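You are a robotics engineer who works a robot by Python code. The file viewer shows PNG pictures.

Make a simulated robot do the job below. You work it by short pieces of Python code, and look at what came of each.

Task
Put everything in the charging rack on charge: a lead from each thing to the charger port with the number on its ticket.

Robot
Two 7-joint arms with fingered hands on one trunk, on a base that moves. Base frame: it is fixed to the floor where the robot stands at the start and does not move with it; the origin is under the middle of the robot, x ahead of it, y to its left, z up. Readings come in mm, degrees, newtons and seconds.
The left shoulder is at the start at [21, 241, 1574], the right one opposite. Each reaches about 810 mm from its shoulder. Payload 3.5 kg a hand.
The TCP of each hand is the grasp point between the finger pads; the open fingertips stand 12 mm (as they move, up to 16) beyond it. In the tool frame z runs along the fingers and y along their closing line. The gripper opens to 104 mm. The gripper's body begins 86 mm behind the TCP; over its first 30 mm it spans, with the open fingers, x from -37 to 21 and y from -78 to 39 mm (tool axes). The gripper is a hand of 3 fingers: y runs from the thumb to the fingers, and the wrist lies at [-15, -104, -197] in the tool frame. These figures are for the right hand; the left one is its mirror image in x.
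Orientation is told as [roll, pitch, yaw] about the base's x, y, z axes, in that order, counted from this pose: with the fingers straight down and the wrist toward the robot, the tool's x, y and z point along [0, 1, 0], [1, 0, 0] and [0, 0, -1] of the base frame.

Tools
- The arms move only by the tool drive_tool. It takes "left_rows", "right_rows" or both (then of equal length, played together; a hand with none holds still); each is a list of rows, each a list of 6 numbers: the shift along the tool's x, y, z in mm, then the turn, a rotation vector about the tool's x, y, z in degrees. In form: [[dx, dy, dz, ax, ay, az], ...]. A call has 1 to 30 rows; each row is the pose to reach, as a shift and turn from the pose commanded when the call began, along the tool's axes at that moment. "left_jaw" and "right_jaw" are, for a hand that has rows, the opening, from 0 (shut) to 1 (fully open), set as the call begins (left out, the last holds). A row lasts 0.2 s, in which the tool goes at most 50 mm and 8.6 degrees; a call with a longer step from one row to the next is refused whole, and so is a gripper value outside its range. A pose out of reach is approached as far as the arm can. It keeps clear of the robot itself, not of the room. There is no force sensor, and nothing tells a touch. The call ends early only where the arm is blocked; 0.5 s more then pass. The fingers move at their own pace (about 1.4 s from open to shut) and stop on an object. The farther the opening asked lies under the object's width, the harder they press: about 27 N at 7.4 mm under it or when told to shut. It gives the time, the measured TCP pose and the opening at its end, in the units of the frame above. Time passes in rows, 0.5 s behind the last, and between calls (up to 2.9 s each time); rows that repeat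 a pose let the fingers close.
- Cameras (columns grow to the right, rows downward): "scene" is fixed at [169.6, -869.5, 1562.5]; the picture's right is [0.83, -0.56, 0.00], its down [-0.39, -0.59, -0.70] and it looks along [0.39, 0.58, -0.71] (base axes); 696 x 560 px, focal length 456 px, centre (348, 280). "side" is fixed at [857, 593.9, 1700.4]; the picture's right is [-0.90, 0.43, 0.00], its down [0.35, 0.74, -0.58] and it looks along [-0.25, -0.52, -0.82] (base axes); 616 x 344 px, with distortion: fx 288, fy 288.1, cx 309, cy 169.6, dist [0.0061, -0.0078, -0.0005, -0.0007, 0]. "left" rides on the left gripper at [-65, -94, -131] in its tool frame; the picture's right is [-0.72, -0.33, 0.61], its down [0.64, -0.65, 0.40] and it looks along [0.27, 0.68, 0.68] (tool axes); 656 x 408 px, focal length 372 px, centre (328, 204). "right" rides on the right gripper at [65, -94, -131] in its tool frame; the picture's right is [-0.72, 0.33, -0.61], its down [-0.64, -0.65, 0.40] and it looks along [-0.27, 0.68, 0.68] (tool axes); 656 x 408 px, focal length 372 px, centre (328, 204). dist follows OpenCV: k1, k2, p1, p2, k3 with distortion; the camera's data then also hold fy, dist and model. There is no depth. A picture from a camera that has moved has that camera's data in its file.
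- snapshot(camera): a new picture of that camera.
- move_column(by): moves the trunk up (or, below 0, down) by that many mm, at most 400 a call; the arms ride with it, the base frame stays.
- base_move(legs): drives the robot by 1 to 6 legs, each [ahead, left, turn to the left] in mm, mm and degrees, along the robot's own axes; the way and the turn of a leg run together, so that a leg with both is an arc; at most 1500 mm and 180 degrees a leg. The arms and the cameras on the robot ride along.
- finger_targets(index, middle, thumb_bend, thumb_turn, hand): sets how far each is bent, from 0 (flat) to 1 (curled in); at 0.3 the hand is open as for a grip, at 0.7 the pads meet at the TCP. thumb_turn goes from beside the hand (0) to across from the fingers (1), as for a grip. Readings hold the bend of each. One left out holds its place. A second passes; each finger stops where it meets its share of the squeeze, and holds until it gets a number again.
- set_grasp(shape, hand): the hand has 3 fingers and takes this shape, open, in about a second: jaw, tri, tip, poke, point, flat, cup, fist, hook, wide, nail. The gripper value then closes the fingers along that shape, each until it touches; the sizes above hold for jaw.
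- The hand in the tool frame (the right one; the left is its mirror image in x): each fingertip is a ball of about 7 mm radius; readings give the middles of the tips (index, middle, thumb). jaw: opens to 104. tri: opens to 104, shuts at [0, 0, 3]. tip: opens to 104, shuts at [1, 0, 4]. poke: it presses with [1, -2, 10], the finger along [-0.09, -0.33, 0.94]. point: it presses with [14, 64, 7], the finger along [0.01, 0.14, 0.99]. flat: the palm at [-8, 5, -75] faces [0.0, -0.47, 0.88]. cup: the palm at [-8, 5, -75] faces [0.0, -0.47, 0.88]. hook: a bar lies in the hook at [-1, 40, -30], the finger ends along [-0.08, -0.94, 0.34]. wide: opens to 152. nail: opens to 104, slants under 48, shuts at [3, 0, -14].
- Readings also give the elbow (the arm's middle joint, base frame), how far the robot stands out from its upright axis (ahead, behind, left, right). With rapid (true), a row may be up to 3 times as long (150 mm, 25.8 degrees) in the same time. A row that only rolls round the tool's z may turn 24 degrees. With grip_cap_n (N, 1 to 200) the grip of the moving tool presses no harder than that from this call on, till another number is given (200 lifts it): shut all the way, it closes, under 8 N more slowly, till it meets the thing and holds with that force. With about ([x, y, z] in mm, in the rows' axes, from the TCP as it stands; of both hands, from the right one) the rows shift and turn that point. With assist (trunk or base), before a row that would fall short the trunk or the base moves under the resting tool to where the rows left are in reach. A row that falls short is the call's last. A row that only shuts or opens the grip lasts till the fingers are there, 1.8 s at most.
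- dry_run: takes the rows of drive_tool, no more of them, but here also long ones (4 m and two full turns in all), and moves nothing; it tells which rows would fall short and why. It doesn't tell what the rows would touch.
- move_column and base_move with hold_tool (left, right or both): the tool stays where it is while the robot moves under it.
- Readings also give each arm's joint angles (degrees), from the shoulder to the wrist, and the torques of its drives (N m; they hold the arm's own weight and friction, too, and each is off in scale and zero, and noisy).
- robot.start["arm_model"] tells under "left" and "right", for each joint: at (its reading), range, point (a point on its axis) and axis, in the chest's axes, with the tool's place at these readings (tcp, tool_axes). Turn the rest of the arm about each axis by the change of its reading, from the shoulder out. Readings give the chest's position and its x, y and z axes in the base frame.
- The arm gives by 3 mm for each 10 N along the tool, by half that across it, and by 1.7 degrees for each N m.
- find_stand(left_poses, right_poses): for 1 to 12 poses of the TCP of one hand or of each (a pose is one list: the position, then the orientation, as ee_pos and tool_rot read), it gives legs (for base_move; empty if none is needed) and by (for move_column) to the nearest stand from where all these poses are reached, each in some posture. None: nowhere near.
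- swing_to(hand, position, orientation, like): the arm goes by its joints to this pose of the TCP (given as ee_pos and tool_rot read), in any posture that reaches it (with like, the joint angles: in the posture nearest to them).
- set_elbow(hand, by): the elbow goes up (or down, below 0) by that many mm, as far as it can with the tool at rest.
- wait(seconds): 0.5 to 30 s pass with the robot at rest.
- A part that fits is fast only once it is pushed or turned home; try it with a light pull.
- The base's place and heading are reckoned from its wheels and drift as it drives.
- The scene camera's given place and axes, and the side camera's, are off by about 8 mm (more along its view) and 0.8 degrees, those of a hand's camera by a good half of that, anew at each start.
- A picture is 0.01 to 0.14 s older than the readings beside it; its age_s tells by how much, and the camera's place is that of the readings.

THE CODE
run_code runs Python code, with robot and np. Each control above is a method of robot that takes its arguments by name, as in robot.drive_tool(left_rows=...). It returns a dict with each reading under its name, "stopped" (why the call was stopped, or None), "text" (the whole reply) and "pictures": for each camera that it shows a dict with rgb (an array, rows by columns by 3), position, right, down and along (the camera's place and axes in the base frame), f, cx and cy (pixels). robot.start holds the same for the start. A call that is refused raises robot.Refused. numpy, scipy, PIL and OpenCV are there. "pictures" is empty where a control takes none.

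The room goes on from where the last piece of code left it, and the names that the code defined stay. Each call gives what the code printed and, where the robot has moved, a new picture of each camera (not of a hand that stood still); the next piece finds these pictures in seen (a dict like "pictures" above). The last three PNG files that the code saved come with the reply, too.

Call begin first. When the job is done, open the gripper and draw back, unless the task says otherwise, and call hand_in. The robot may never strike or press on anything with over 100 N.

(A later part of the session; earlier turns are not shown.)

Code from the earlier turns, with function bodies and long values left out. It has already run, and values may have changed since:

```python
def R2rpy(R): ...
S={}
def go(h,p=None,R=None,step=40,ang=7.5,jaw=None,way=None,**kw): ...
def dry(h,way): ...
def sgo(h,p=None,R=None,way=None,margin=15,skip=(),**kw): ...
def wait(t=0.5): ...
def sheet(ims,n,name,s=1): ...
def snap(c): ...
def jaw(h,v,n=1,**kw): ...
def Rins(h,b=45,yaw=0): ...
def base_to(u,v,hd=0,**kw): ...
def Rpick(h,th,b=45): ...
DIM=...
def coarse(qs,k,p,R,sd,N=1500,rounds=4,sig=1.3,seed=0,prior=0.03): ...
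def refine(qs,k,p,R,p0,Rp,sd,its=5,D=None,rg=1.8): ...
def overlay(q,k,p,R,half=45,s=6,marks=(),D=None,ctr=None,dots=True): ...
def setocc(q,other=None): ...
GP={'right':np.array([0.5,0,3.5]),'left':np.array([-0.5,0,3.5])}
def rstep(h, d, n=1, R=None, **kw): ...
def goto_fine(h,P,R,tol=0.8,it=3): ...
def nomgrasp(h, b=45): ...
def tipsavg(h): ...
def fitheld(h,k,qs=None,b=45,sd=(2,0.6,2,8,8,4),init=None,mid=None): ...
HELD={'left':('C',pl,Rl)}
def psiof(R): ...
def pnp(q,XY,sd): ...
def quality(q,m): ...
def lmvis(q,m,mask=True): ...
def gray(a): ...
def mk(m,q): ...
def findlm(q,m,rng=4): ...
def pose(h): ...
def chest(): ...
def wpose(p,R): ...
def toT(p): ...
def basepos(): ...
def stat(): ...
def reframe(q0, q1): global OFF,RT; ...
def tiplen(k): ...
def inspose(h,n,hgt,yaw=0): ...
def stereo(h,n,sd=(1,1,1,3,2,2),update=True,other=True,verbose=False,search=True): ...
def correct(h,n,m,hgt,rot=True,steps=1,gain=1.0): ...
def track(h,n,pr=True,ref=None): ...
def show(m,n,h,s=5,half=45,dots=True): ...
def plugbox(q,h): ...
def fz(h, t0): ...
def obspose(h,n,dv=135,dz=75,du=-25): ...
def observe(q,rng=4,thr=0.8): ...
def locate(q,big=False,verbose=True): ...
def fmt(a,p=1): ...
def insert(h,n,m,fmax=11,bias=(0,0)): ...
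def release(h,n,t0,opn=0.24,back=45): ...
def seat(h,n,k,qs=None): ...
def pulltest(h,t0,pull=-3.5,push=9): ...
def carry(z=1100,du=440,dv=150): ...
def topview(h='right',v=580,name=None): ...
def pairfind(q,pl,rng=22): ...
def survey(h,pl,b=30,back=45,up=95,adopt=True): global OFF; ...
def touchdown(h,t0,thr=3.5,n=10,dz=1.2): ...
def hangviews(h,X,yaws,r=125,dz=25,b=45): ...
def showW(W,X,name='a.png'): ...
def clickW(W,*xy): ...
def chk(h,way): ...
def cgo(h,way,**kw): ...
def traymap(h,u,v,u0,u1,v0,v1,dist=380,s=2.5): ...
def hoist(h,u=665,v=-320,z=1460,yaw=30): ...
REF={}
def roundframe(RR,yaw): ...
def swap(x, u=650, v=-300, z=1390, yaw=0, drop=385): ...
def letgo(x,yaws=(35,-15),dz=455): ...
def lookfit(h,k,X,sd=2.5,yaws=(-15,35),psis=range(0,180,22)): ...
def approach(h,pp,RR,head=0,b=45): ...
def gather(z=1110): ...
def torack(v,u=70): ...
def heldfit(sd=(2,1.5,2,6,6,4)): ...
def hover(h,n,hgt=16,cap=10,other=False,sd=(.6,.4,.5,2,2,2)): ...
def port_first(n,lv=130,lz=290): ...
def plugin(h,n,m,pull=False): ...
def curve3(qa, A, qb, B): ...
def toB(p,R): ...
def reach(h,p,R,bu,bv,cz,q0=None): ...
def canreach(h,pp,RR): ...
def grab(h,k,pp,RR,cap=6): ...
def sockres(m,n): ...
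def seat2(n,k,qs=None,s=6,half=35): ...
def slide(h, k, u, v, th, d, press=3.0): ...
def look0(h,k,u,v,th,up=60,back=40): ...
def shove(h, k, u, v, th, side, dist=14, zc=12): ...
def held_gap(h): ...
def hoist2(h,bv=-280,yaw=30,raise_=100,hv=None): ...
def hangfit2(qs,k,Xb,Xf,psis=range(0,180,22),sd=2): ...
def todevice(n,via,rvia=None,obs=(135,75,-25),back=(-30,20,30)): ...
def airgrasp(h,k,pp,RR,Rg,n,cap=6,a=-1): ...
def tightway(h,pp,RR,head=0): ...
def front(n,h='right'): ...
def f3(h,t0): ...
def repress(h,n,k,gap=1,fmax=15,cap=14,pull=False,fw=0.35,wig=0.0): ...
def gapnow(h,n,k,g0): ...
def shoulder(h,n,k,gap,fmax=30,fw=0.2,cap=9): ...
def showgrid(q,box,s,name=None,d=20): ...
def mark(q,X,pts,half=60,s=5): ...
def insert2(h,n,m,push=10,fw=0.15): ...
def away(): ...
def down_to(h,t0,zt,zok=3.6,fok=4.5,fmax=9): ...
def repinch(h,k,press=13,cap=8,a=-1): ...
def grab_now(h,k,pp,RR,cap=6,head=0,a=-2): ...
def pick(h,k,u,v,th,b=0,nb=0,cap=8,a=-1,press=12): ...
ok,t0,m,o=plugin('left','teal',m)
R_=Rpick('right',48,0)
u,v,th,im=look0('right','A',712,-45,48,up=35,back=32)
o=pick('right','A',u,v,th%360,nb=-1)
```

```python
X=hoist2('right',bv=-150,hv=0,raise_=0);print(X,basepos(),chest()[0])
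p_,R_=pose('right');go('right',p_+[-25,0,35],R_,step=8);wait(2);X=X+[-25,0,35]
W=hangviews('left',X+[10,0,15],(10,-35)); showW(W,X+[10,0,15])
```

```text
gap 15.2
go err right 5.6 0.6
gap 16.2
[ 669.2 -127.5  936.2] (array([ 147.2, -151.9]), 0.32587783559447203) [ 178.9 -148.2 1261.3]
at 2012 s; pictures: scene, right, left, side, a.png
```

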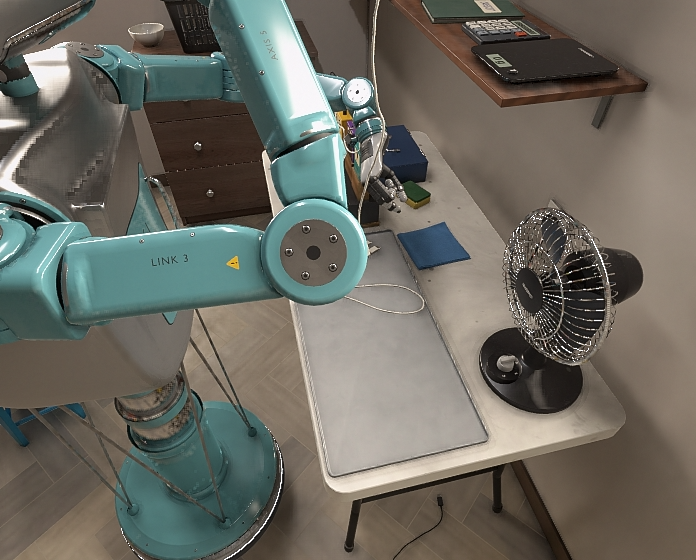

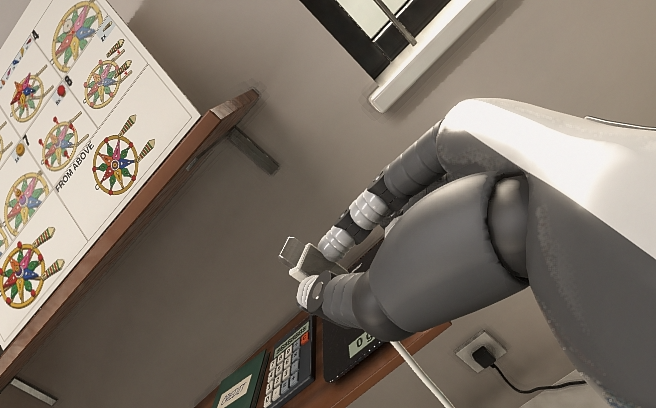

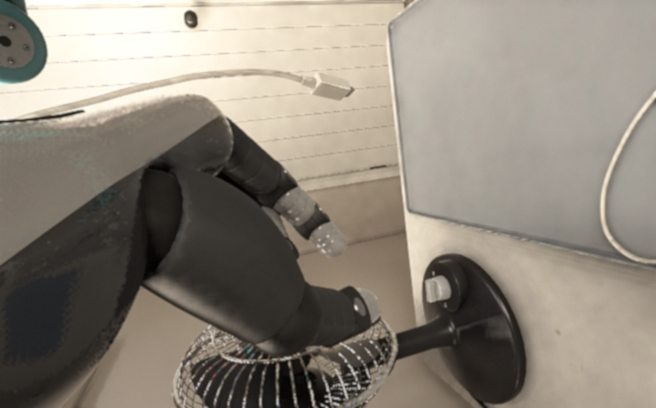

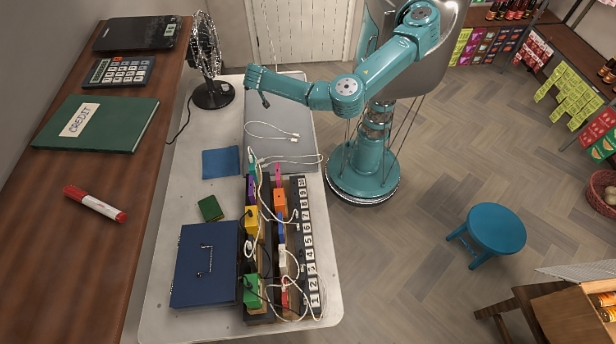

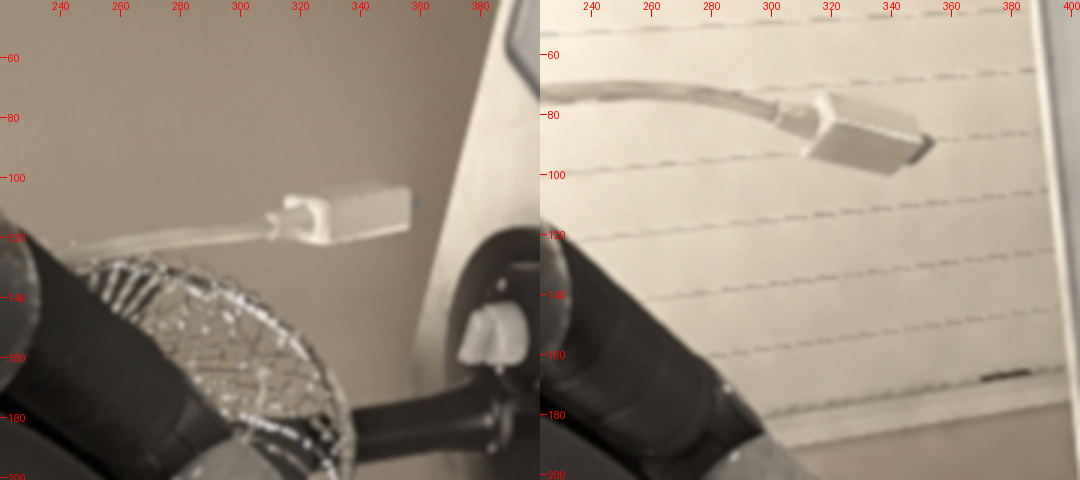

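```python
Xb,e1=clickW(W,(308,220),(818,125)); Xf,e2=clickW(W,(398,205),(908,148));print(Xb,Xf,e1,e2,np.linalg.norm(Xb-Xf))
pp,RR=hangfit2(W,'C',Xb,Xf)
sheet([overlay(q,'C',pp,RR,35,6) for q in W],2,'a.png')
for hd in (0,-60):
    way,Rg,n_,Pg=tightway('left',pp,RR,hd);print(hd,R2rpy(Rg),n_,dry('left',way+[(Pg,Rg)])[:150])
```

```text
[ 631.6 -107.1  987.1] [ 636.7 -115.2  963.7] [0.2, 0.2] [0.8, 0.8] 25.29616518749793
hang [ 634.3 -110.6  975.7] axis [0.21, -0.32, -0.92] psi 122.2 [(110, 3.15), (132, 3.14), (88, 3.0), (154, 2.97)] 0.36 [0.2 0.1 0.1 1.2 0.4 0.6]
0 [ 45.7 -22.5 -57.8] [0.8 0.5 0. ] every row is in reach
left fingertips at the last pose, as now bent (base frame): [[512.0, -374.0, 983.0], [477.0, -341.0, 1014.0], [507.0, -340.0, 97
-60 [ 44.3  22.5 122.2] [-0.8 -0.5 -0. ] left hand would fall short: row 1, 2, 3, 4 (row 1: joint 7 at its end (1 is at the shoulder); short by 9.0 mm and 13.0 degrees; the last pose is in re
at 2012 s; pictures: scene, side, a.png
```

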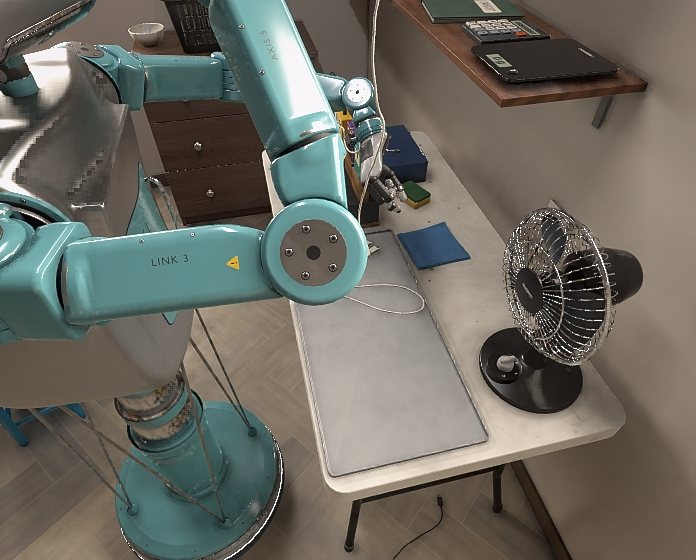

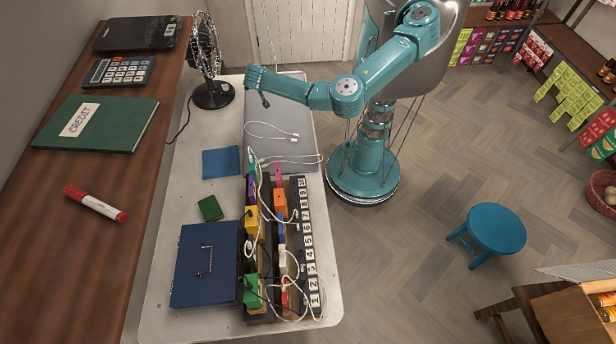

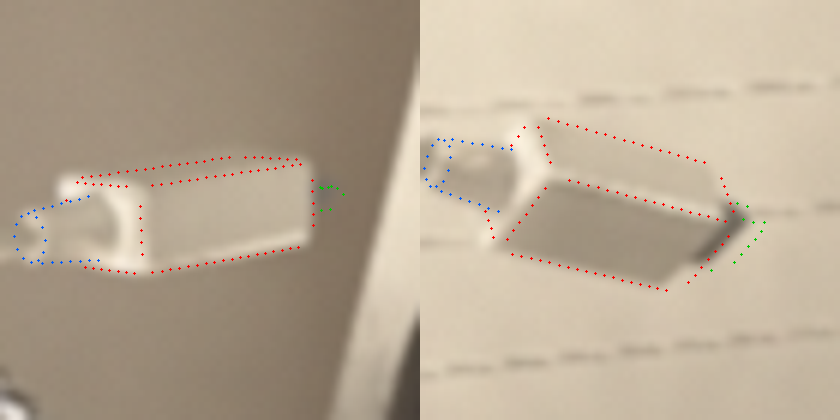

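```python
o=grab_now('left','C',pp,RR,7,head=0,a=-2)
q=setocc(snap('left'));k,pl,Rl=HELD['left'];pl2,Rl2,oo=fitheld('left','C',[q],sd=(2,1.5,2.5,15,6,4),init=(pl,Rl));sheet(o+[oo[0].resize((360,360))],3,'a.png');print(held_gap('left'),held_gap('right'))
```

```text
moved [0.1 1.1 0.8] off [1.3 1.4 0.8] 1.22 0.41
gap 4.1 [[-1.8, 4.3, 3.5], [9.2, -3.5, -58.0], [0.6, -10.4, 2.9]]
held left offs(a,w,n) [ -0.7   0.6 -11.6] rot [ 6.7 14.7  2.7] 2.47 0.42 63 [0.3 0.5 0.6 3.7 1.3 0.9]
4.1 16.1
at 2023 s; pictures: scene, left, side, a.png
```

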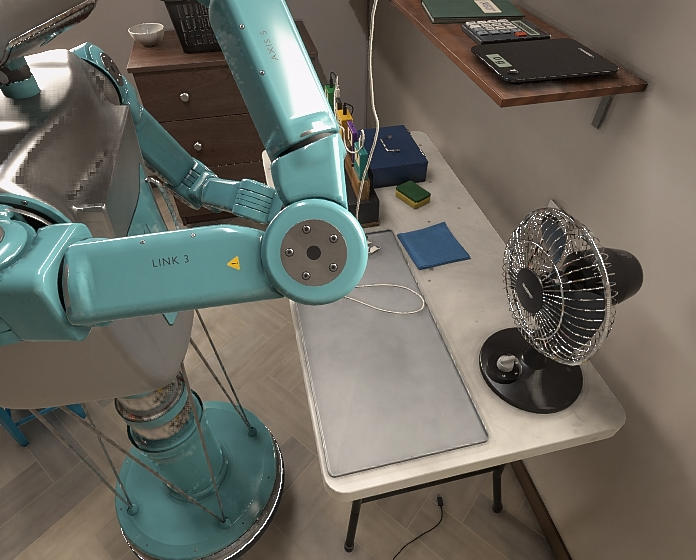

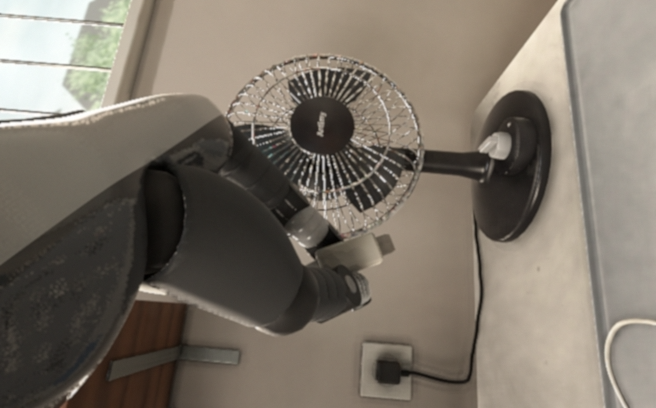

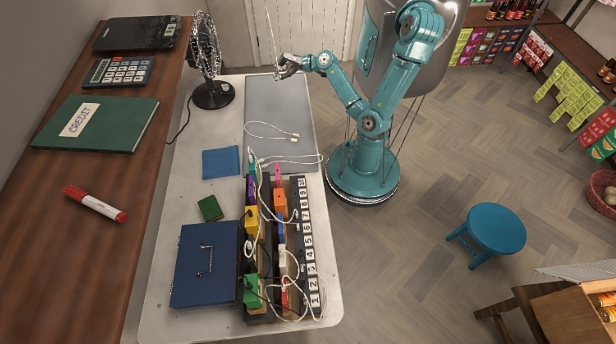

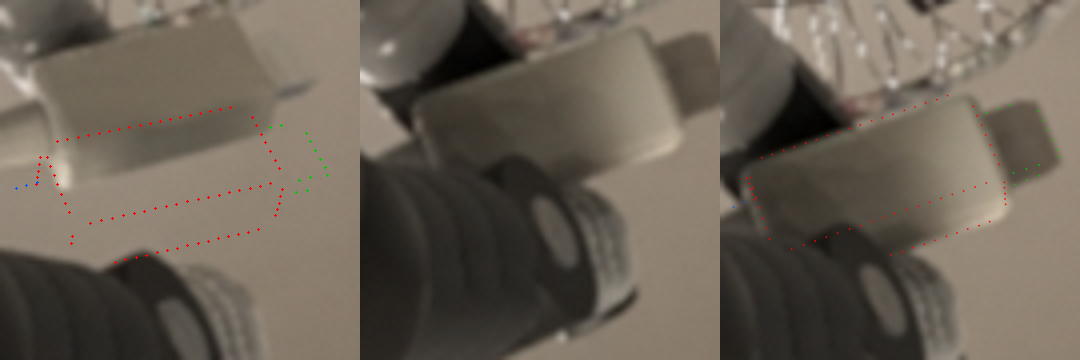

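```python
HELD['left']=None;jaw('left',0.33,n=3);wait(1);p_,R_=pose('left');rstep('left',-35*n_-[0,0,8],4);rstep('left',-30*n_,3);wait(2)
X=pp.copy();W=hangviews('left',X,(45,15));showW(W,X);print(held_gap('right'))
```

```text
15.6
at 2036 s; pictures: scene, left, side, a.png
```

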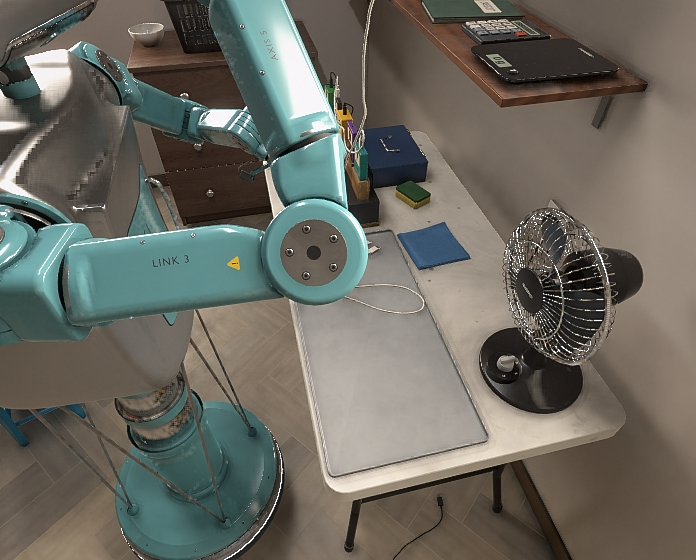

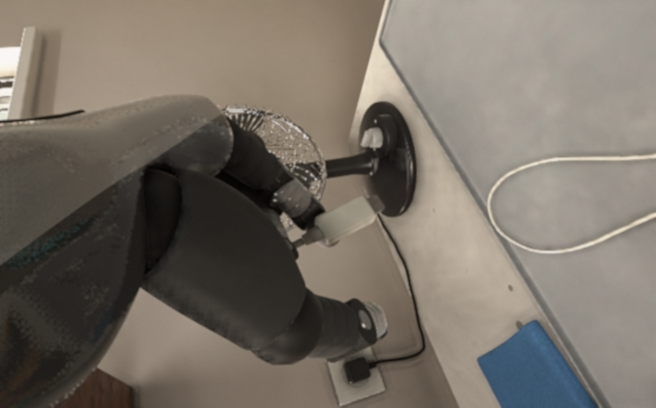

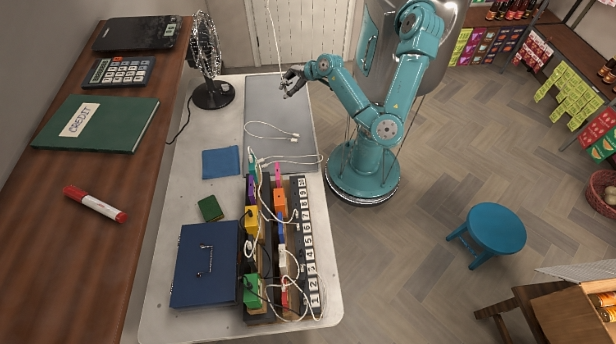

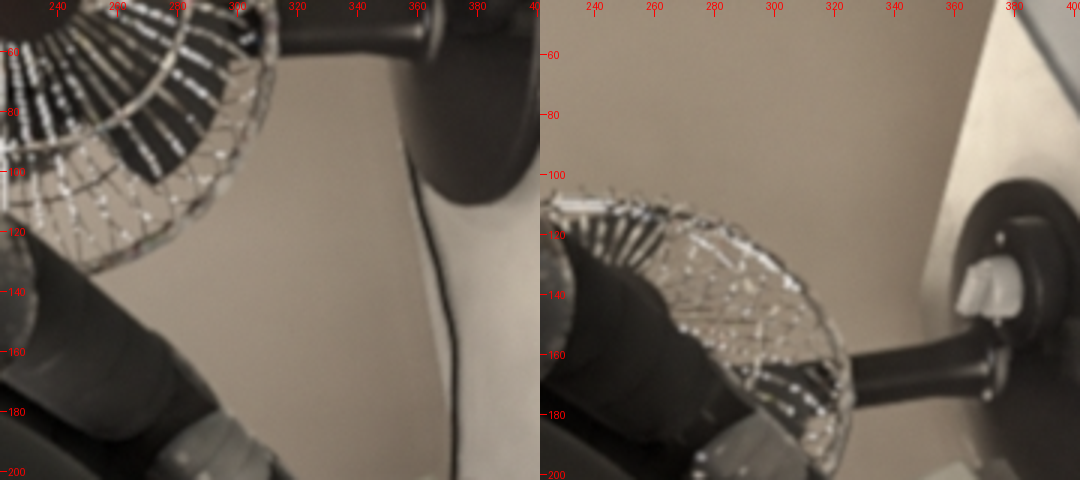

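```python
jaw('left',0.95,n=6);wait(3);q=snap('left');print(held_gap('right'),pose('left')[0])
```

```text
15.6 [ 602.8   10.7 1000.5]
at 2045 s; pictures: scene, left, side
```

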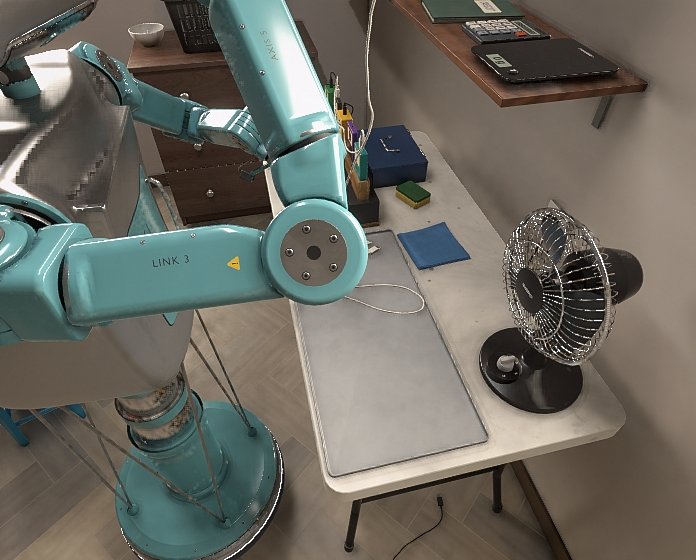

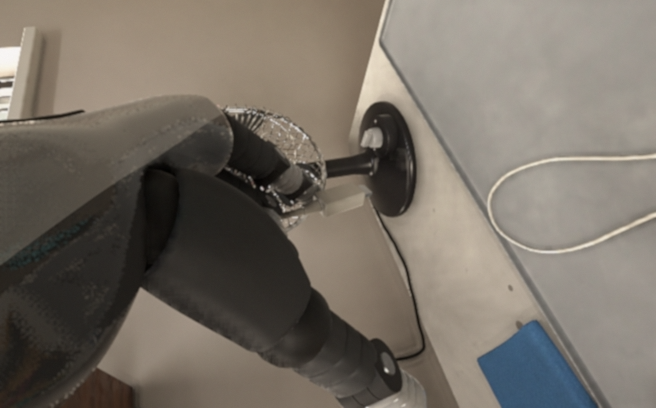

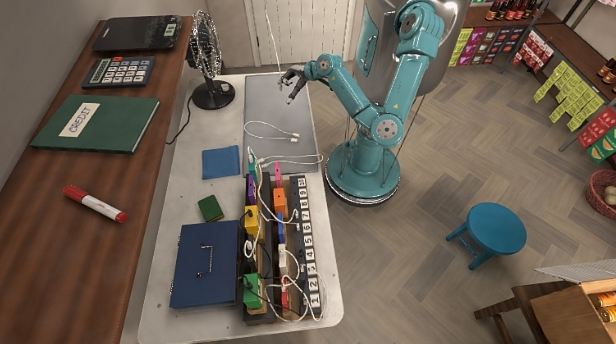

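```python
p_,R_=pose('left');go('left',np.array([615,-105,1000.]),R_,step=10);wait(1.5);q1=snap('left')
go('left',np.array([530,-120,995.]),R_,step=8);wait(2);q2=snap('left');sheet([q1,q2],2,'a.png');print(held_gap('right'))
```

```text
15.6
at 2054 s; pictures: scene, left, side, a.png
```

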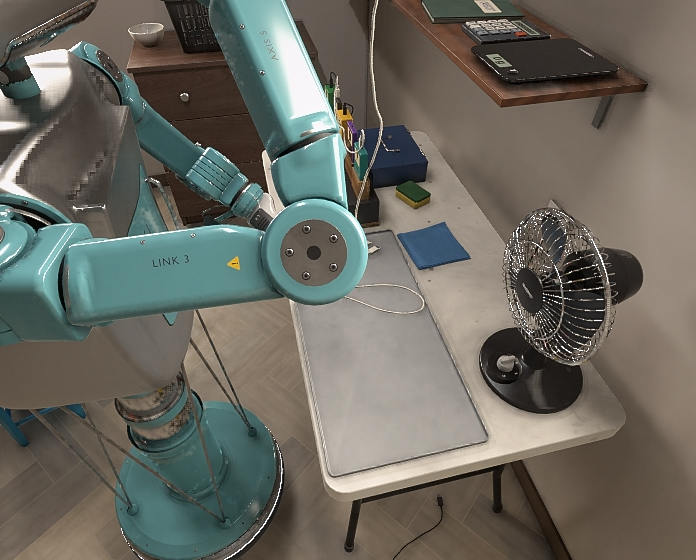

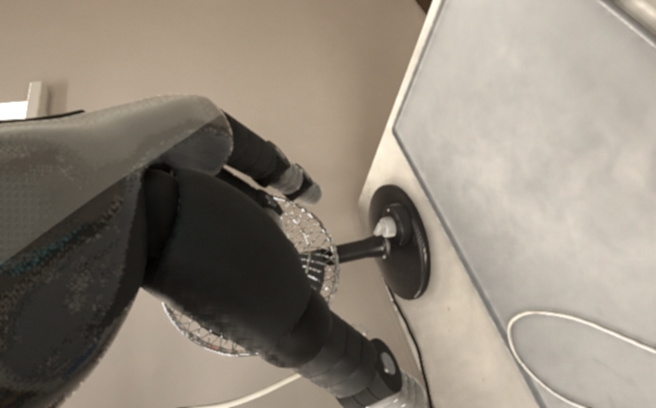

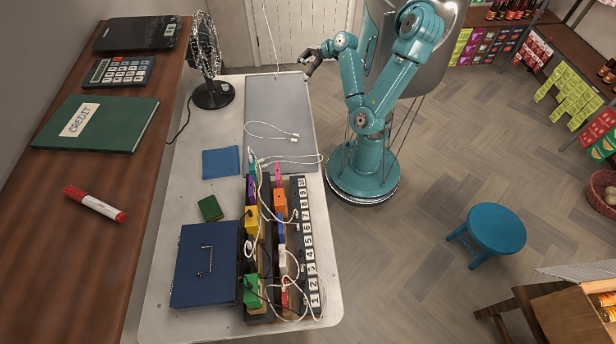

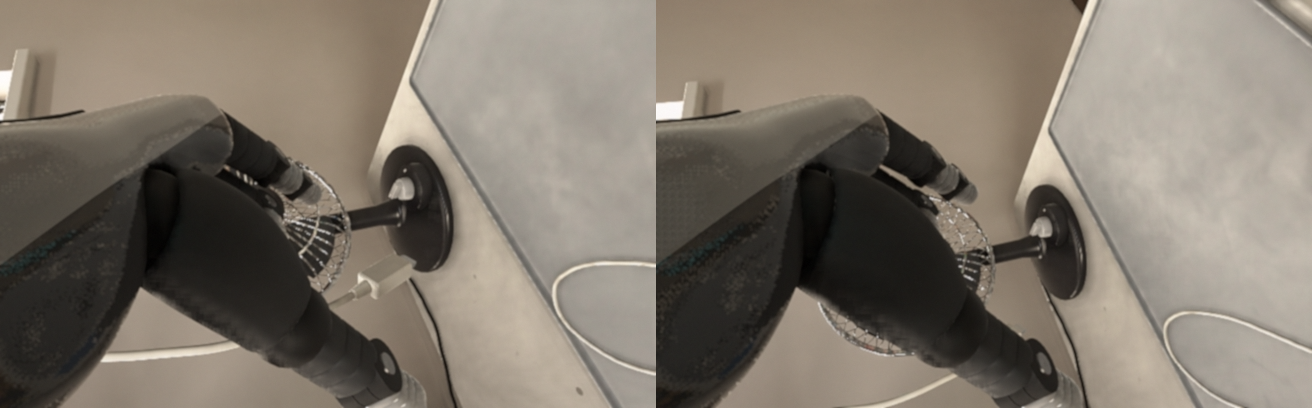

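```python
jaw('left',0.28,n=4);wait(3);X=pp.copy();W=hangviews('left',X,(65,15));showW(W,X);print(held_gap('right'))
```

```text
go err left 43.8 33.9
15.6
at 2065 s; pictures: scene, left, side, a.png
```

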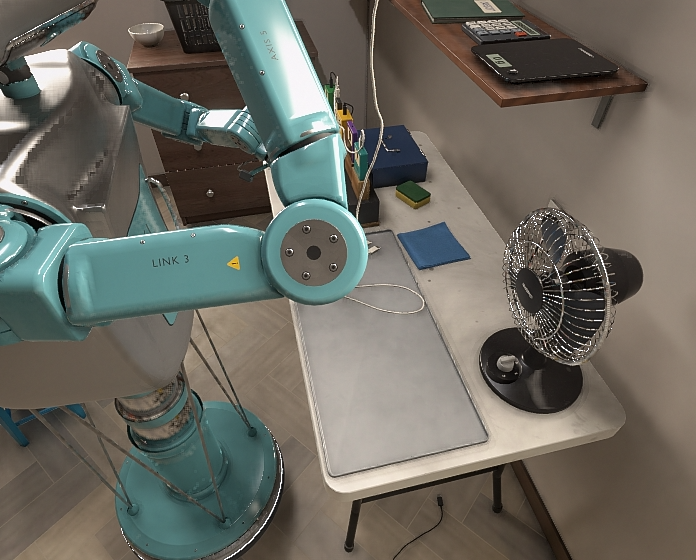

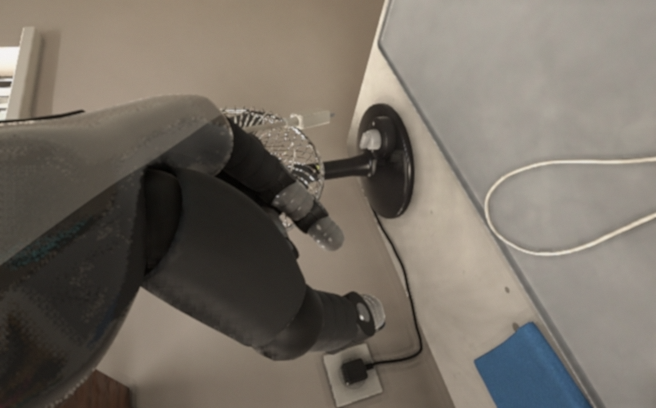

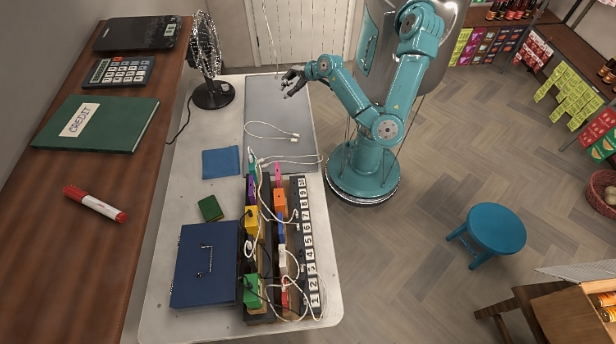

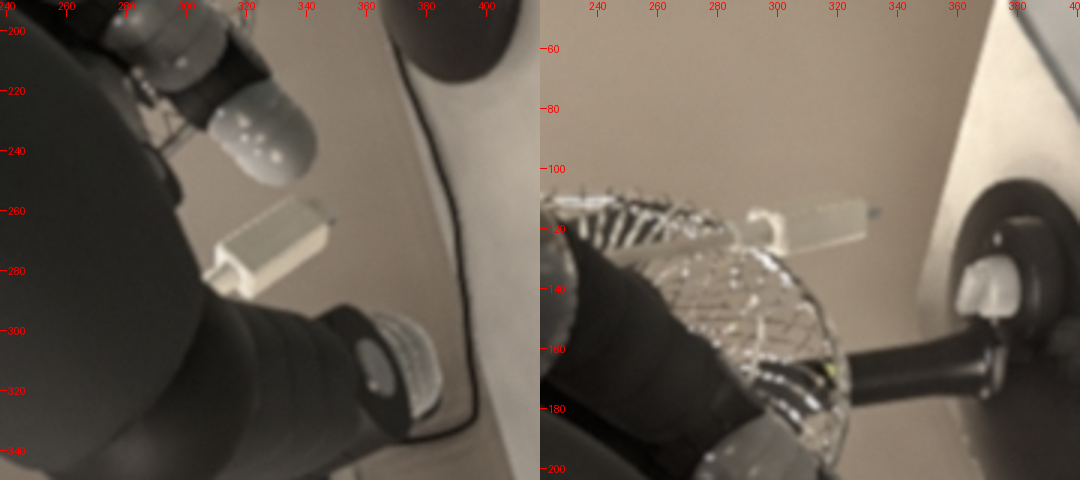

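```python
Xb,e1=clickW(W,(232,272),(768,231)); Xf,e2=clickW(W,(314,216),(855,218));print(Xb,Xf,e1,e2,np.linalg.norm(Xb-Xf))
pp,RR=hangfit2(W,'C',Xb,Xf)
W3=hangviews('left',pp,(-15,));p3,R3,s3=coarse(W3,'C',pp,RR,[3,3,3,8,4,4],N=2500,rounds=5);print(p3-pp,s3)
sheet([overlay(q,'C',pp,RR,35,6) for q in W+W3],3,'a.png')
way,Rg,n_,Pg=tightway('left',pp,RR,0);print(R2rpy(Rg),n_,dry('left',way+[(Pg,Rg)])[:150])
```

```text
[ 624.4 -105.2  989.1] [ 632.3 -114.2  964.4] [0.4, 0.4] [0.1, 0.1] 27.467001765105035
hang [ 628.2 -108.9  977.4] axis [0.23, -0.34, -0.91] psi 130.4 [(132, 2.58), (154, 2.58), (110, 2.51), (176, 2.35)] 0.35 [0.2 0.2 0.1 1.5 0.6 1. ]
[1.1 1.1 0.7] 2.8503802090121453
[ 42.7 -24.  -49.6] [ 0.8  0.6 -0. ] every row is in reach
left fingertips at the last pose, as now bent (base frame): [[511.0, -373.0, 986.0], [473.0, -340.0, 1015.0], [500.0, -334.0, 96
at 2067 s; pictures: scene, left, side, a.png
```

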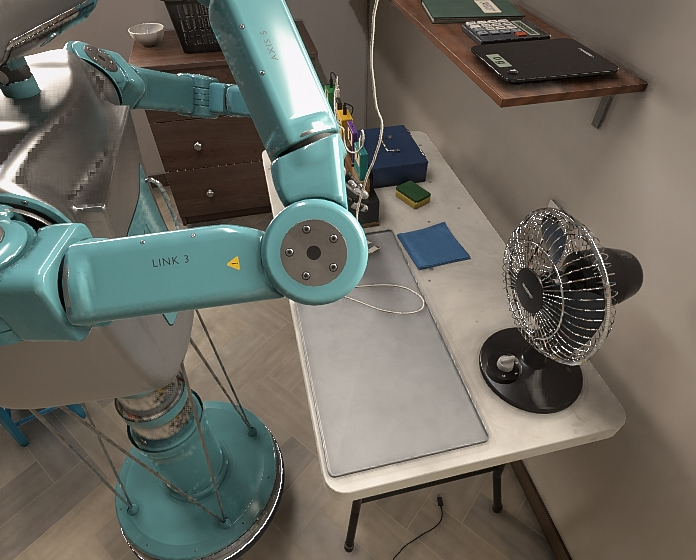

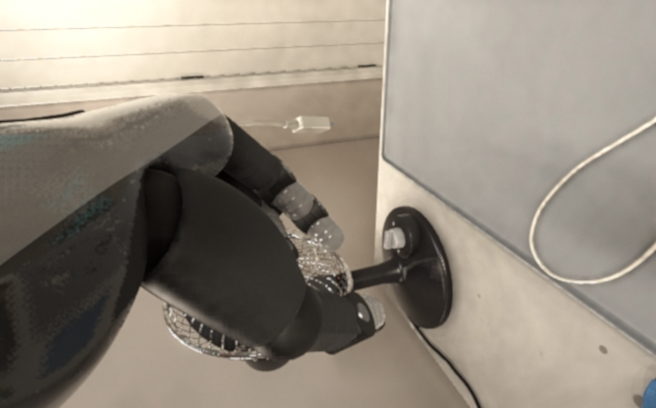

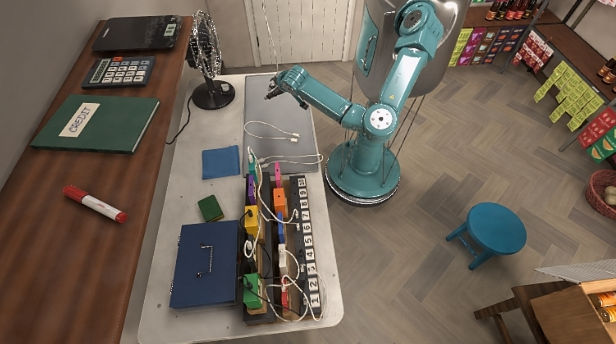

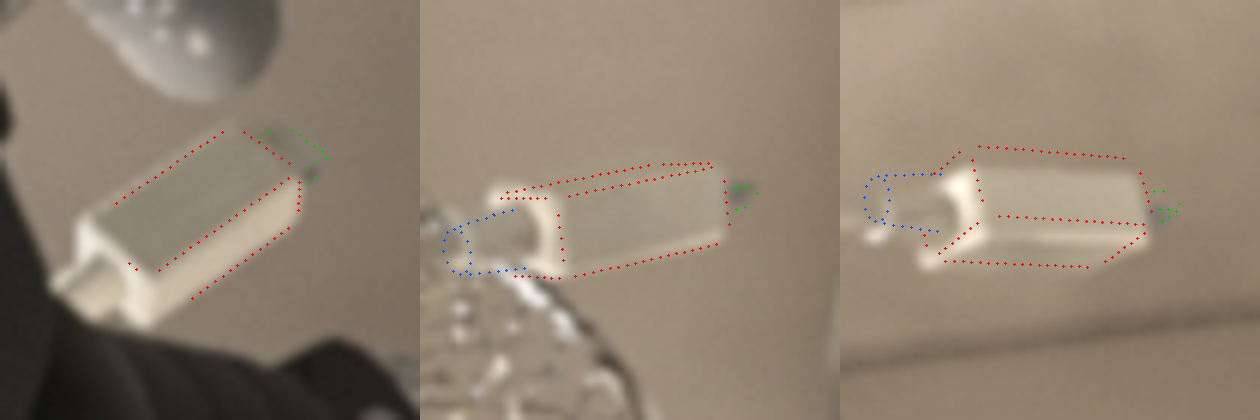

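```python
def track1(h,k,pp,RR,sd=3):
    q=setocc(snap(h));p2,R2,s_=coarse([q],k,pp,RR,[sd,sd,sd,5*(k!='R'),3,3],N=4000,rounds=6,prior=0.02);p2,R2,inf=refine([q],k,p2,R2,pp,RR,[sd/2,sd/2,sd/2,4*(k!='R'),2.5,2.5])
    return q,p2,R2,s_
def grab2(h,k,pp,RR,cap=7,head=0,a=-2,smin=2.4):
    way,Rg,n,Pg=tightway(h,pp,RR,head);chk(h,way+[(Pg,Rg)]);jaw(h,(2*DIM[k]['hw']+17)/104);sgo(h,way=way,step=20,ang=6);wait(1)
    Rn=Rg@nomgrasp(h);o=[];qs=[]
    # two looks on the way in, from 50 and 25 mm, give the place in depth, too
    q0,p0,R0_,s0=track1(h,k,pp,RR);Pg=pp+a*RR[:,0]-Rg@GP[h];go(h,Pg-25*n,Rg,step=12);goto_fine(h,Pg-25*n,Rg,it=1);wait(1)
    q1,p1,R1,s1=track1(h,k,pp,RR);print('stand-off',fmt(Rn.T@(p0-pp)),round(s0,2),fmt(Rn.T@(p1-pp)),round(s1,2));o.append(overlay(q1,k,p1,R1,45,4))
    if s1<smin: return False,o,n
    ray_=pp-q1['position'];ray_/=np.linalg.norm(ray_);p1=p1-0.5*((p1-pp)@ray_)*ray_
    rstep(h,p1+a*RR[:,0]-Rg@GP[h]-pose(h)[0],3,Rg);wait(1)
    q2,p2,R2,s2=track1(h,k,p1,RR,2);o.append(overlay(q2,k,p2,R2,45,4))
    ray_=p1-q2['position'];ray_/=np.linalg.norm(ray_);p2=p2-0.7*((p2-p1)@ray_)*ray_
    pt,Rt=pose(h);d=p2+a*RR[:,0]-pt-Rt@GP[h];print('moved',fmt(Rn.T@(p2-p1)),'off',fmt(Rn.T@d),round(s2,2))
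    if s2<smin or np.linalg.norm(d)>5: return False,o,n
    if np.linalg.norm(d)>0.7: rstep(h,d)
    jaw(h,0,n=3,grip_cap_n=4);jaw(h,0,n=2,grip_cap_n=cap);wait(0.5);print('gap',held_gap(h))
    N=nomgrasp(h);q=setocc(snap(h));REF[h]=q
    pl,Rl,oo=fitheld(h,k,[q],sd=(2,1.5,2.5,15,6,4),init=(GP[h]+N@[-a,0,0],N));HELD[h]=(k,pl,Rl)
    return True,o+[oo[0].resize((360,360))],n
pp=(pp+p3)/2
ok,o,n_=grab2('left','C',pp,RR);print(ok);sheet(o,len(o),'a.png')
```

```text
Traceback (most recent call last):
  File "code240", line 23, in <module>
    ok,o,n_=grab2('left','C',pp,RR);print(ok);sheet(o,len(o),'a.png')
            ~~~~~^^^^^^^^^^^^^^^^^^
  File "code240", line 8, in grab2
    q0,p0,R0_,s0=track1(h,k,pp,RR);Pg=pp+a*RR[:,0]-Rg@GP[h];go(h,Pg-25*n,Rg,step=12);goto_fine(h,Pg-25*n,Rg,it=1);wait(1)
                 ~~~~~~^^^^^^^^^^^
  File "code240", line 2, in track1
    q=setocc(snap(h));p2,R2,s_=coarse([q],k,pp,RR,[sd,sd,sd,5*(k!='R'),3,3],N=4000,rounds=6,prior=0.02);p2,R2,inf=refine([q],k,p2,R2,pp,RR,[sd/2,sd/2,sd/2,4*(k!='R'),2.5,2.5])
                               ~~~~~~^^^^^^^^^^^^^^^^^^^^^^^^^^^^^^^^^^^^^^^^^^^^^^^^^^^^^^^^^^^^^^^^^^
  File "code25", line 92, in coarse
    sc_=sc_/ws-prior*((x/(sd+1e-9))**2).sum(1);o=np.argsort(-sc_);mu=x[o[0]];cur=cur*0.45
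        ~~~^~~
ZeroDivisionError: division by zero
at 2071 s; pictures: scene, left, side
```

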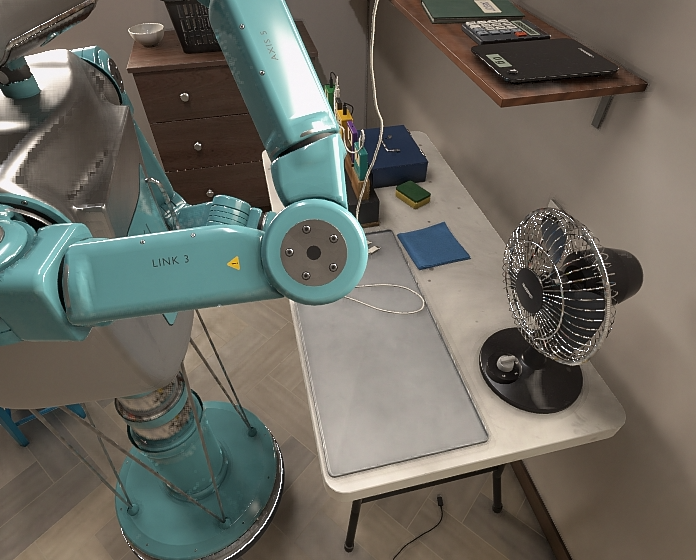

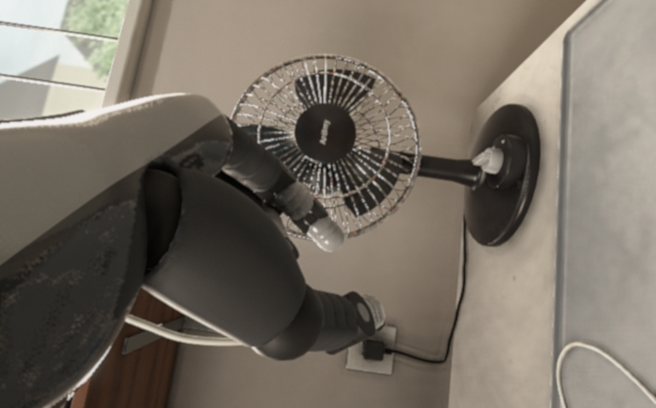

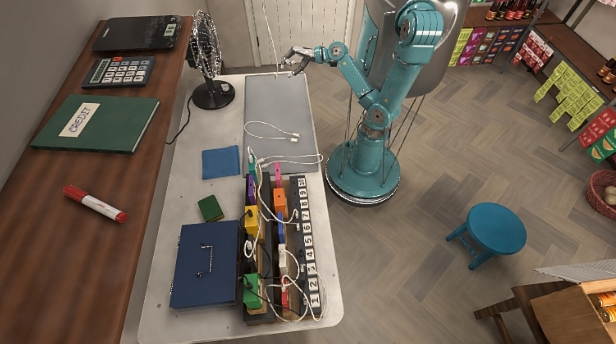

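```python
def grab2(h,k,pp,RR,cap=7,head=0,a=-2,smin=2.4,skipway=False):
    way,Rg,n,Pg=tightway(h,pp,RR,head);y=Rg[:,1];Pg=pp+a*RR[:,0]-Rg@GP[h];way=way[:2]+[(Pg-30*n-25*y,Rg)]
    if skipway: way=way[2:]
    chk(h,way+[(Pg,Rg)]);jaw(h,(2*DIM[k]['hw']+17)/104);sgo(h,way=way,step=20,ang=6);wait(1.5)
    Rn=Rg@nomgrasp(h);o=[]
    q1,p1,R1,s1=track1(h,k,pp,RR);print('stand-off',fmt(Rn.T@(p1-pp)),round(s1,2));o.append(overlay(q1,k,p1,R1,45,4))
    if s1<smin: return False,o,n
    ray_=pp-q1['position'];ray_/=np.linalg.norm(ray_);p1=p1-0.5*((p1-pp)@ray_)*ray_;Pg=p1+a*RR[:,0]-Rg@GP[h]
    go(h,Pg-27*n,Rg,step=10);goto_fine(h,Pg-25*n,Rg,it=1);rstep(h,Pg-pose(h)[0],3,Rg);wait(1)
    q2,p2,R2,s2=track1(h,k,p1,RR,2);o.append(overlay(q2,k,p2,R2,45,4))
    ray_=p1-q2['position'];ray_/=np.linalg.norm(ray_);p2=p2-0.7*((p2-p1)@ray_)*ray_
    pt,Rt=pose(h);d=p2+a*RR[:,0]-pt-Rt@GP[h];print('moved',fmt(Rn.T@(p2-p1)),'off',fmt(Rn.T@d),round(s2,2))
    if s2<smin or np.linalg.norm(d)>5: return False,o,n
    if np.linalg.norm(d)>0.7: rstep(h,d)
    jaw(h,0,n=3,grip_cap_n=4);jaw(h,0,n=2,grip_cap_n=cap);wait(0.5);print('gap',held_gap(h))
    N=nomgrasp(h);q=setocc(snap(h));REF[h]=q
    pl,Rl,oo=fitheld(h,k,[q],sd=(2,1.5,2.5,15,6,4),init=(GP[h]+N@[-a,0,0],N));HELD[h]=(k,pl,Rl)
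    return True,o+[oo[0].resize((360,360))],n
ok,o,n_=grab2('left','C',pp,RR,skipway=True);print(ok);sheet(o,len(o),'a.png')
```

```text
stand-off [1.7 -1.4 -0.3] 3.06
moved [0.8 -0.3 -1.2] off [1.1 0.3 -0.8] 2.66
gap 12.2
held left offs(a,w,n) [ 4.8 -2.   4.6] rot [2.8 2.5 4.4] 2.56 0.26 50 [0.5 0.8 1.1 3.3 2.1 1.6]
True
at 2081 s; pictures: scene, left, side, a.png
```

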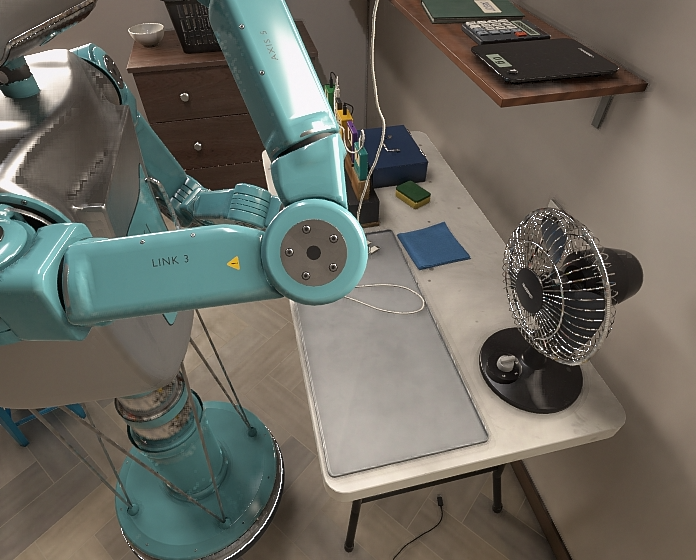

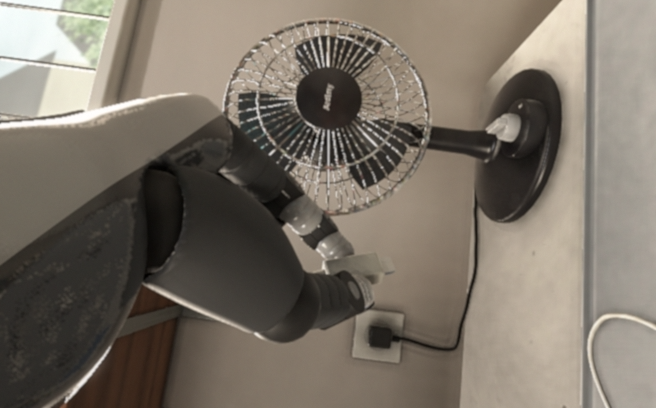

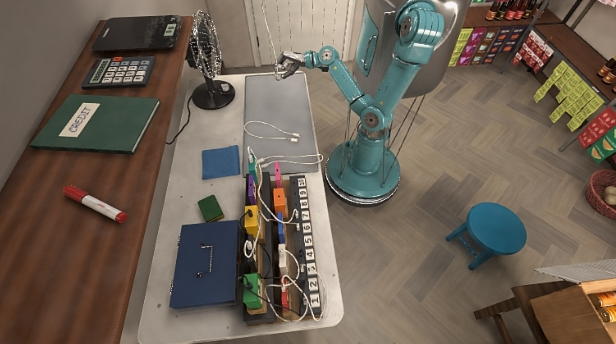

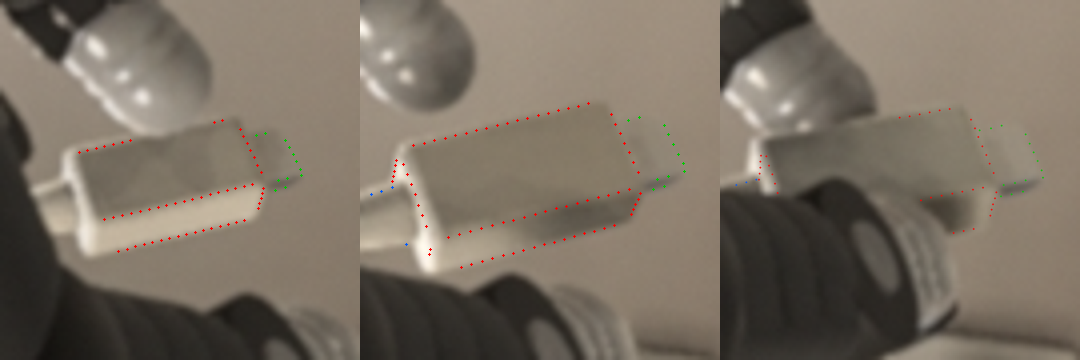

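```python
print(S['left_fingertips'],tipsavg('left'));N=nomgrasp('left');print(N)
pl2,Rl2,oo=fitheld('left','C',None,sd=(3,0.4,3,10,6,4));sheet(oo,1,'a.png');print(pl2,held_gap('left'))
```

```text
[[-1.4, 11.2, 4.4], [8.0, -1.8, -58.2], [0.6, -11.6, 3.3]] [-0.4 -0.2  3.9]
[[-0.7  0.   0.7]
 [ 0.  -1.   0. ]
 [ 0.7  0.   0.7]]
held left offs(a,w,n) [ 3.6 -0.2  1.7] rot [ 3.3 -0.9  2.6] 2.53 0.46 60 [0.3 0.5 0.8 3.1 1.7 1.3]
[-1.9  0.2  7.3] 12.2
at 2081 s; pictures: a.png
```

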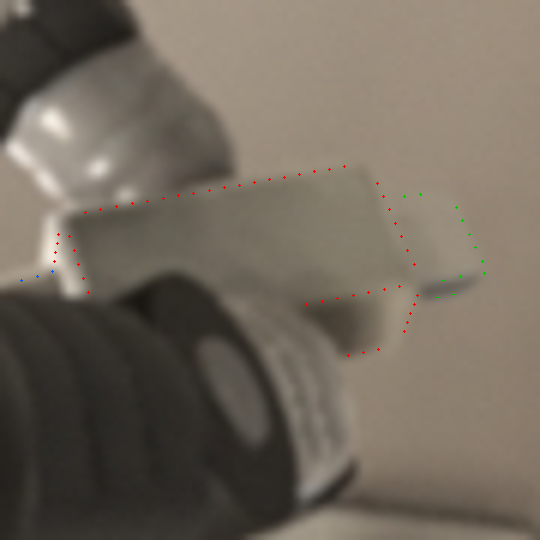

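```python
HELD['left']=('C',pl2,Rl2)
swap('right',u=665,v=-130,yaw=0);print(held_gap('left'),held_gap('right'))
if held_gap('left')>10.5:
    W,X=letgo('right',dz=435)
print(held_gap('left'))
```

```text
6.0 0.1
12.8 -1.0
12.8
at 2107 s; pictures: scene, right, left, side, a.png
```

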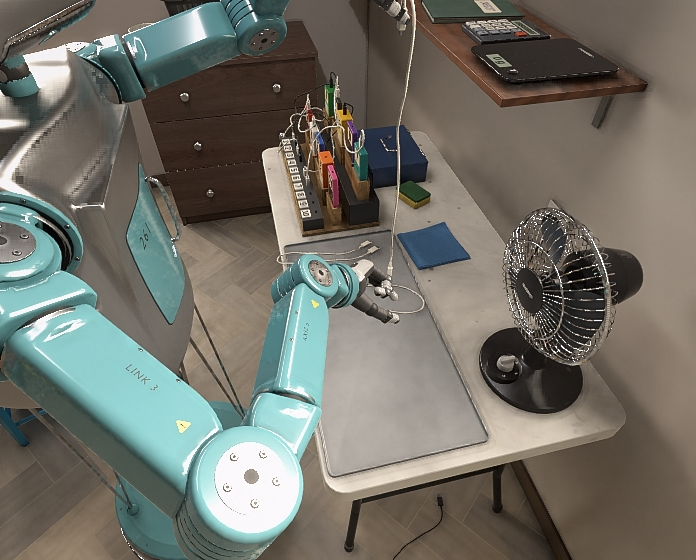

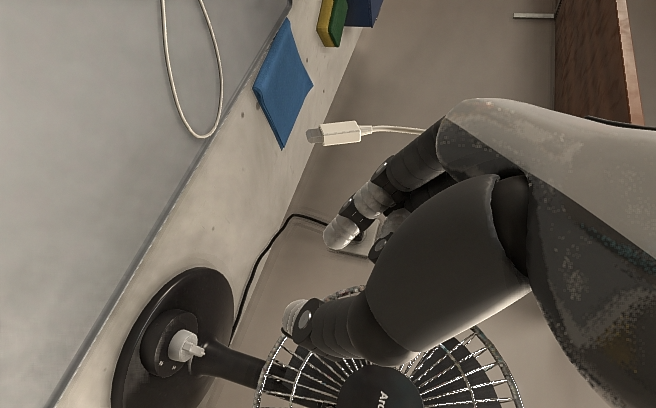

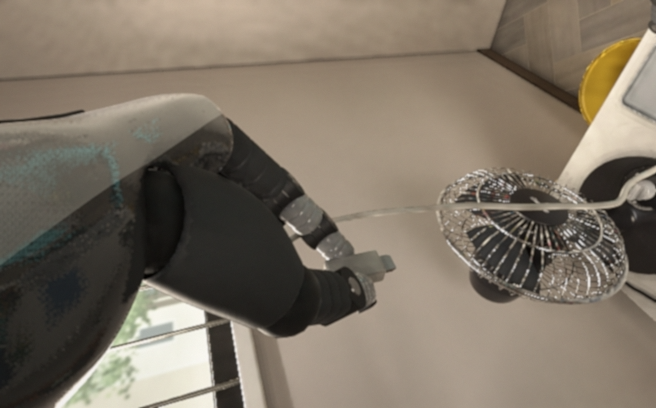

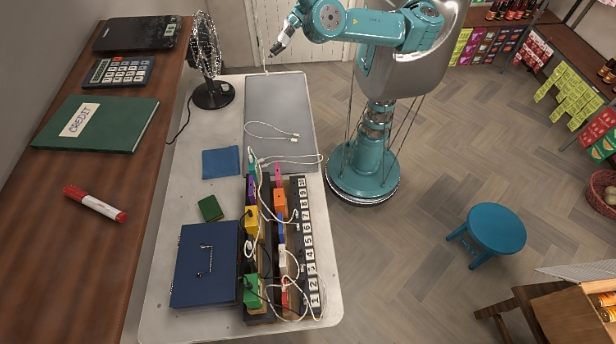

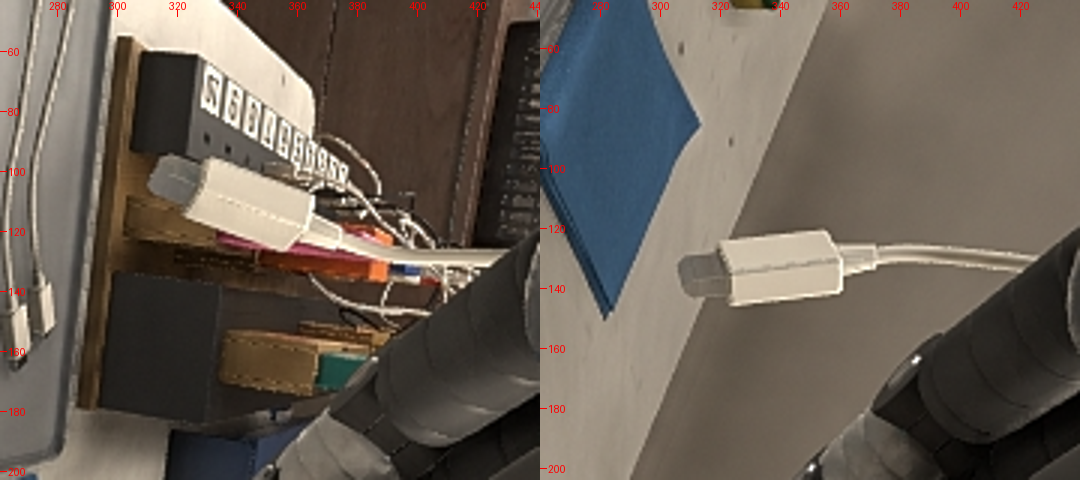

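```python
Xb,e1=clickW(W,(302,225),(838,262)); Xf,e2=clickW(W,(192,187),(722,274));print(Xb,Xf,e1,e2,np.linalg.norm(Xb-Xf))
pp,RR=hangfit2(W,'A',Xb,Xf)
sheet([overlay(q,'A',pp,RR,35,6) for q in W],2,'a.png')
way,Rg,n_,Pg=tightway('right',pp,RR,0);print(R2rpy(Rg),n_,dry('right',way+[(Pg,Rg)])[:150])
```

```text
[ 671.9 -158.9  966.3] [ 667.3 -170.6  943.3] [0.2, 0.2] [0.0, 0.0] 26.204319985254468
hang [ 669.5 -164.6  954.8] axis [-0.19, -0.47, -0.86] psi 69.7 [(66, 5.07), (88, 5.01), (44, 4.96), (22, 4.3)] 0.29 [0.1 0.1 0.1 0.5 0.3 0.5]
[-43.9  30.6  69.7] [ 0.9 -0.4 -0. ] every row is in reach
right fingertips at the last pose, as now bent (base frame): [[534.0, -407.0, 943.0], [512.0, -388.0, 994.0], [504.0, -436.0, 96
at 2107 s; pictures: scene, side, a.png
```

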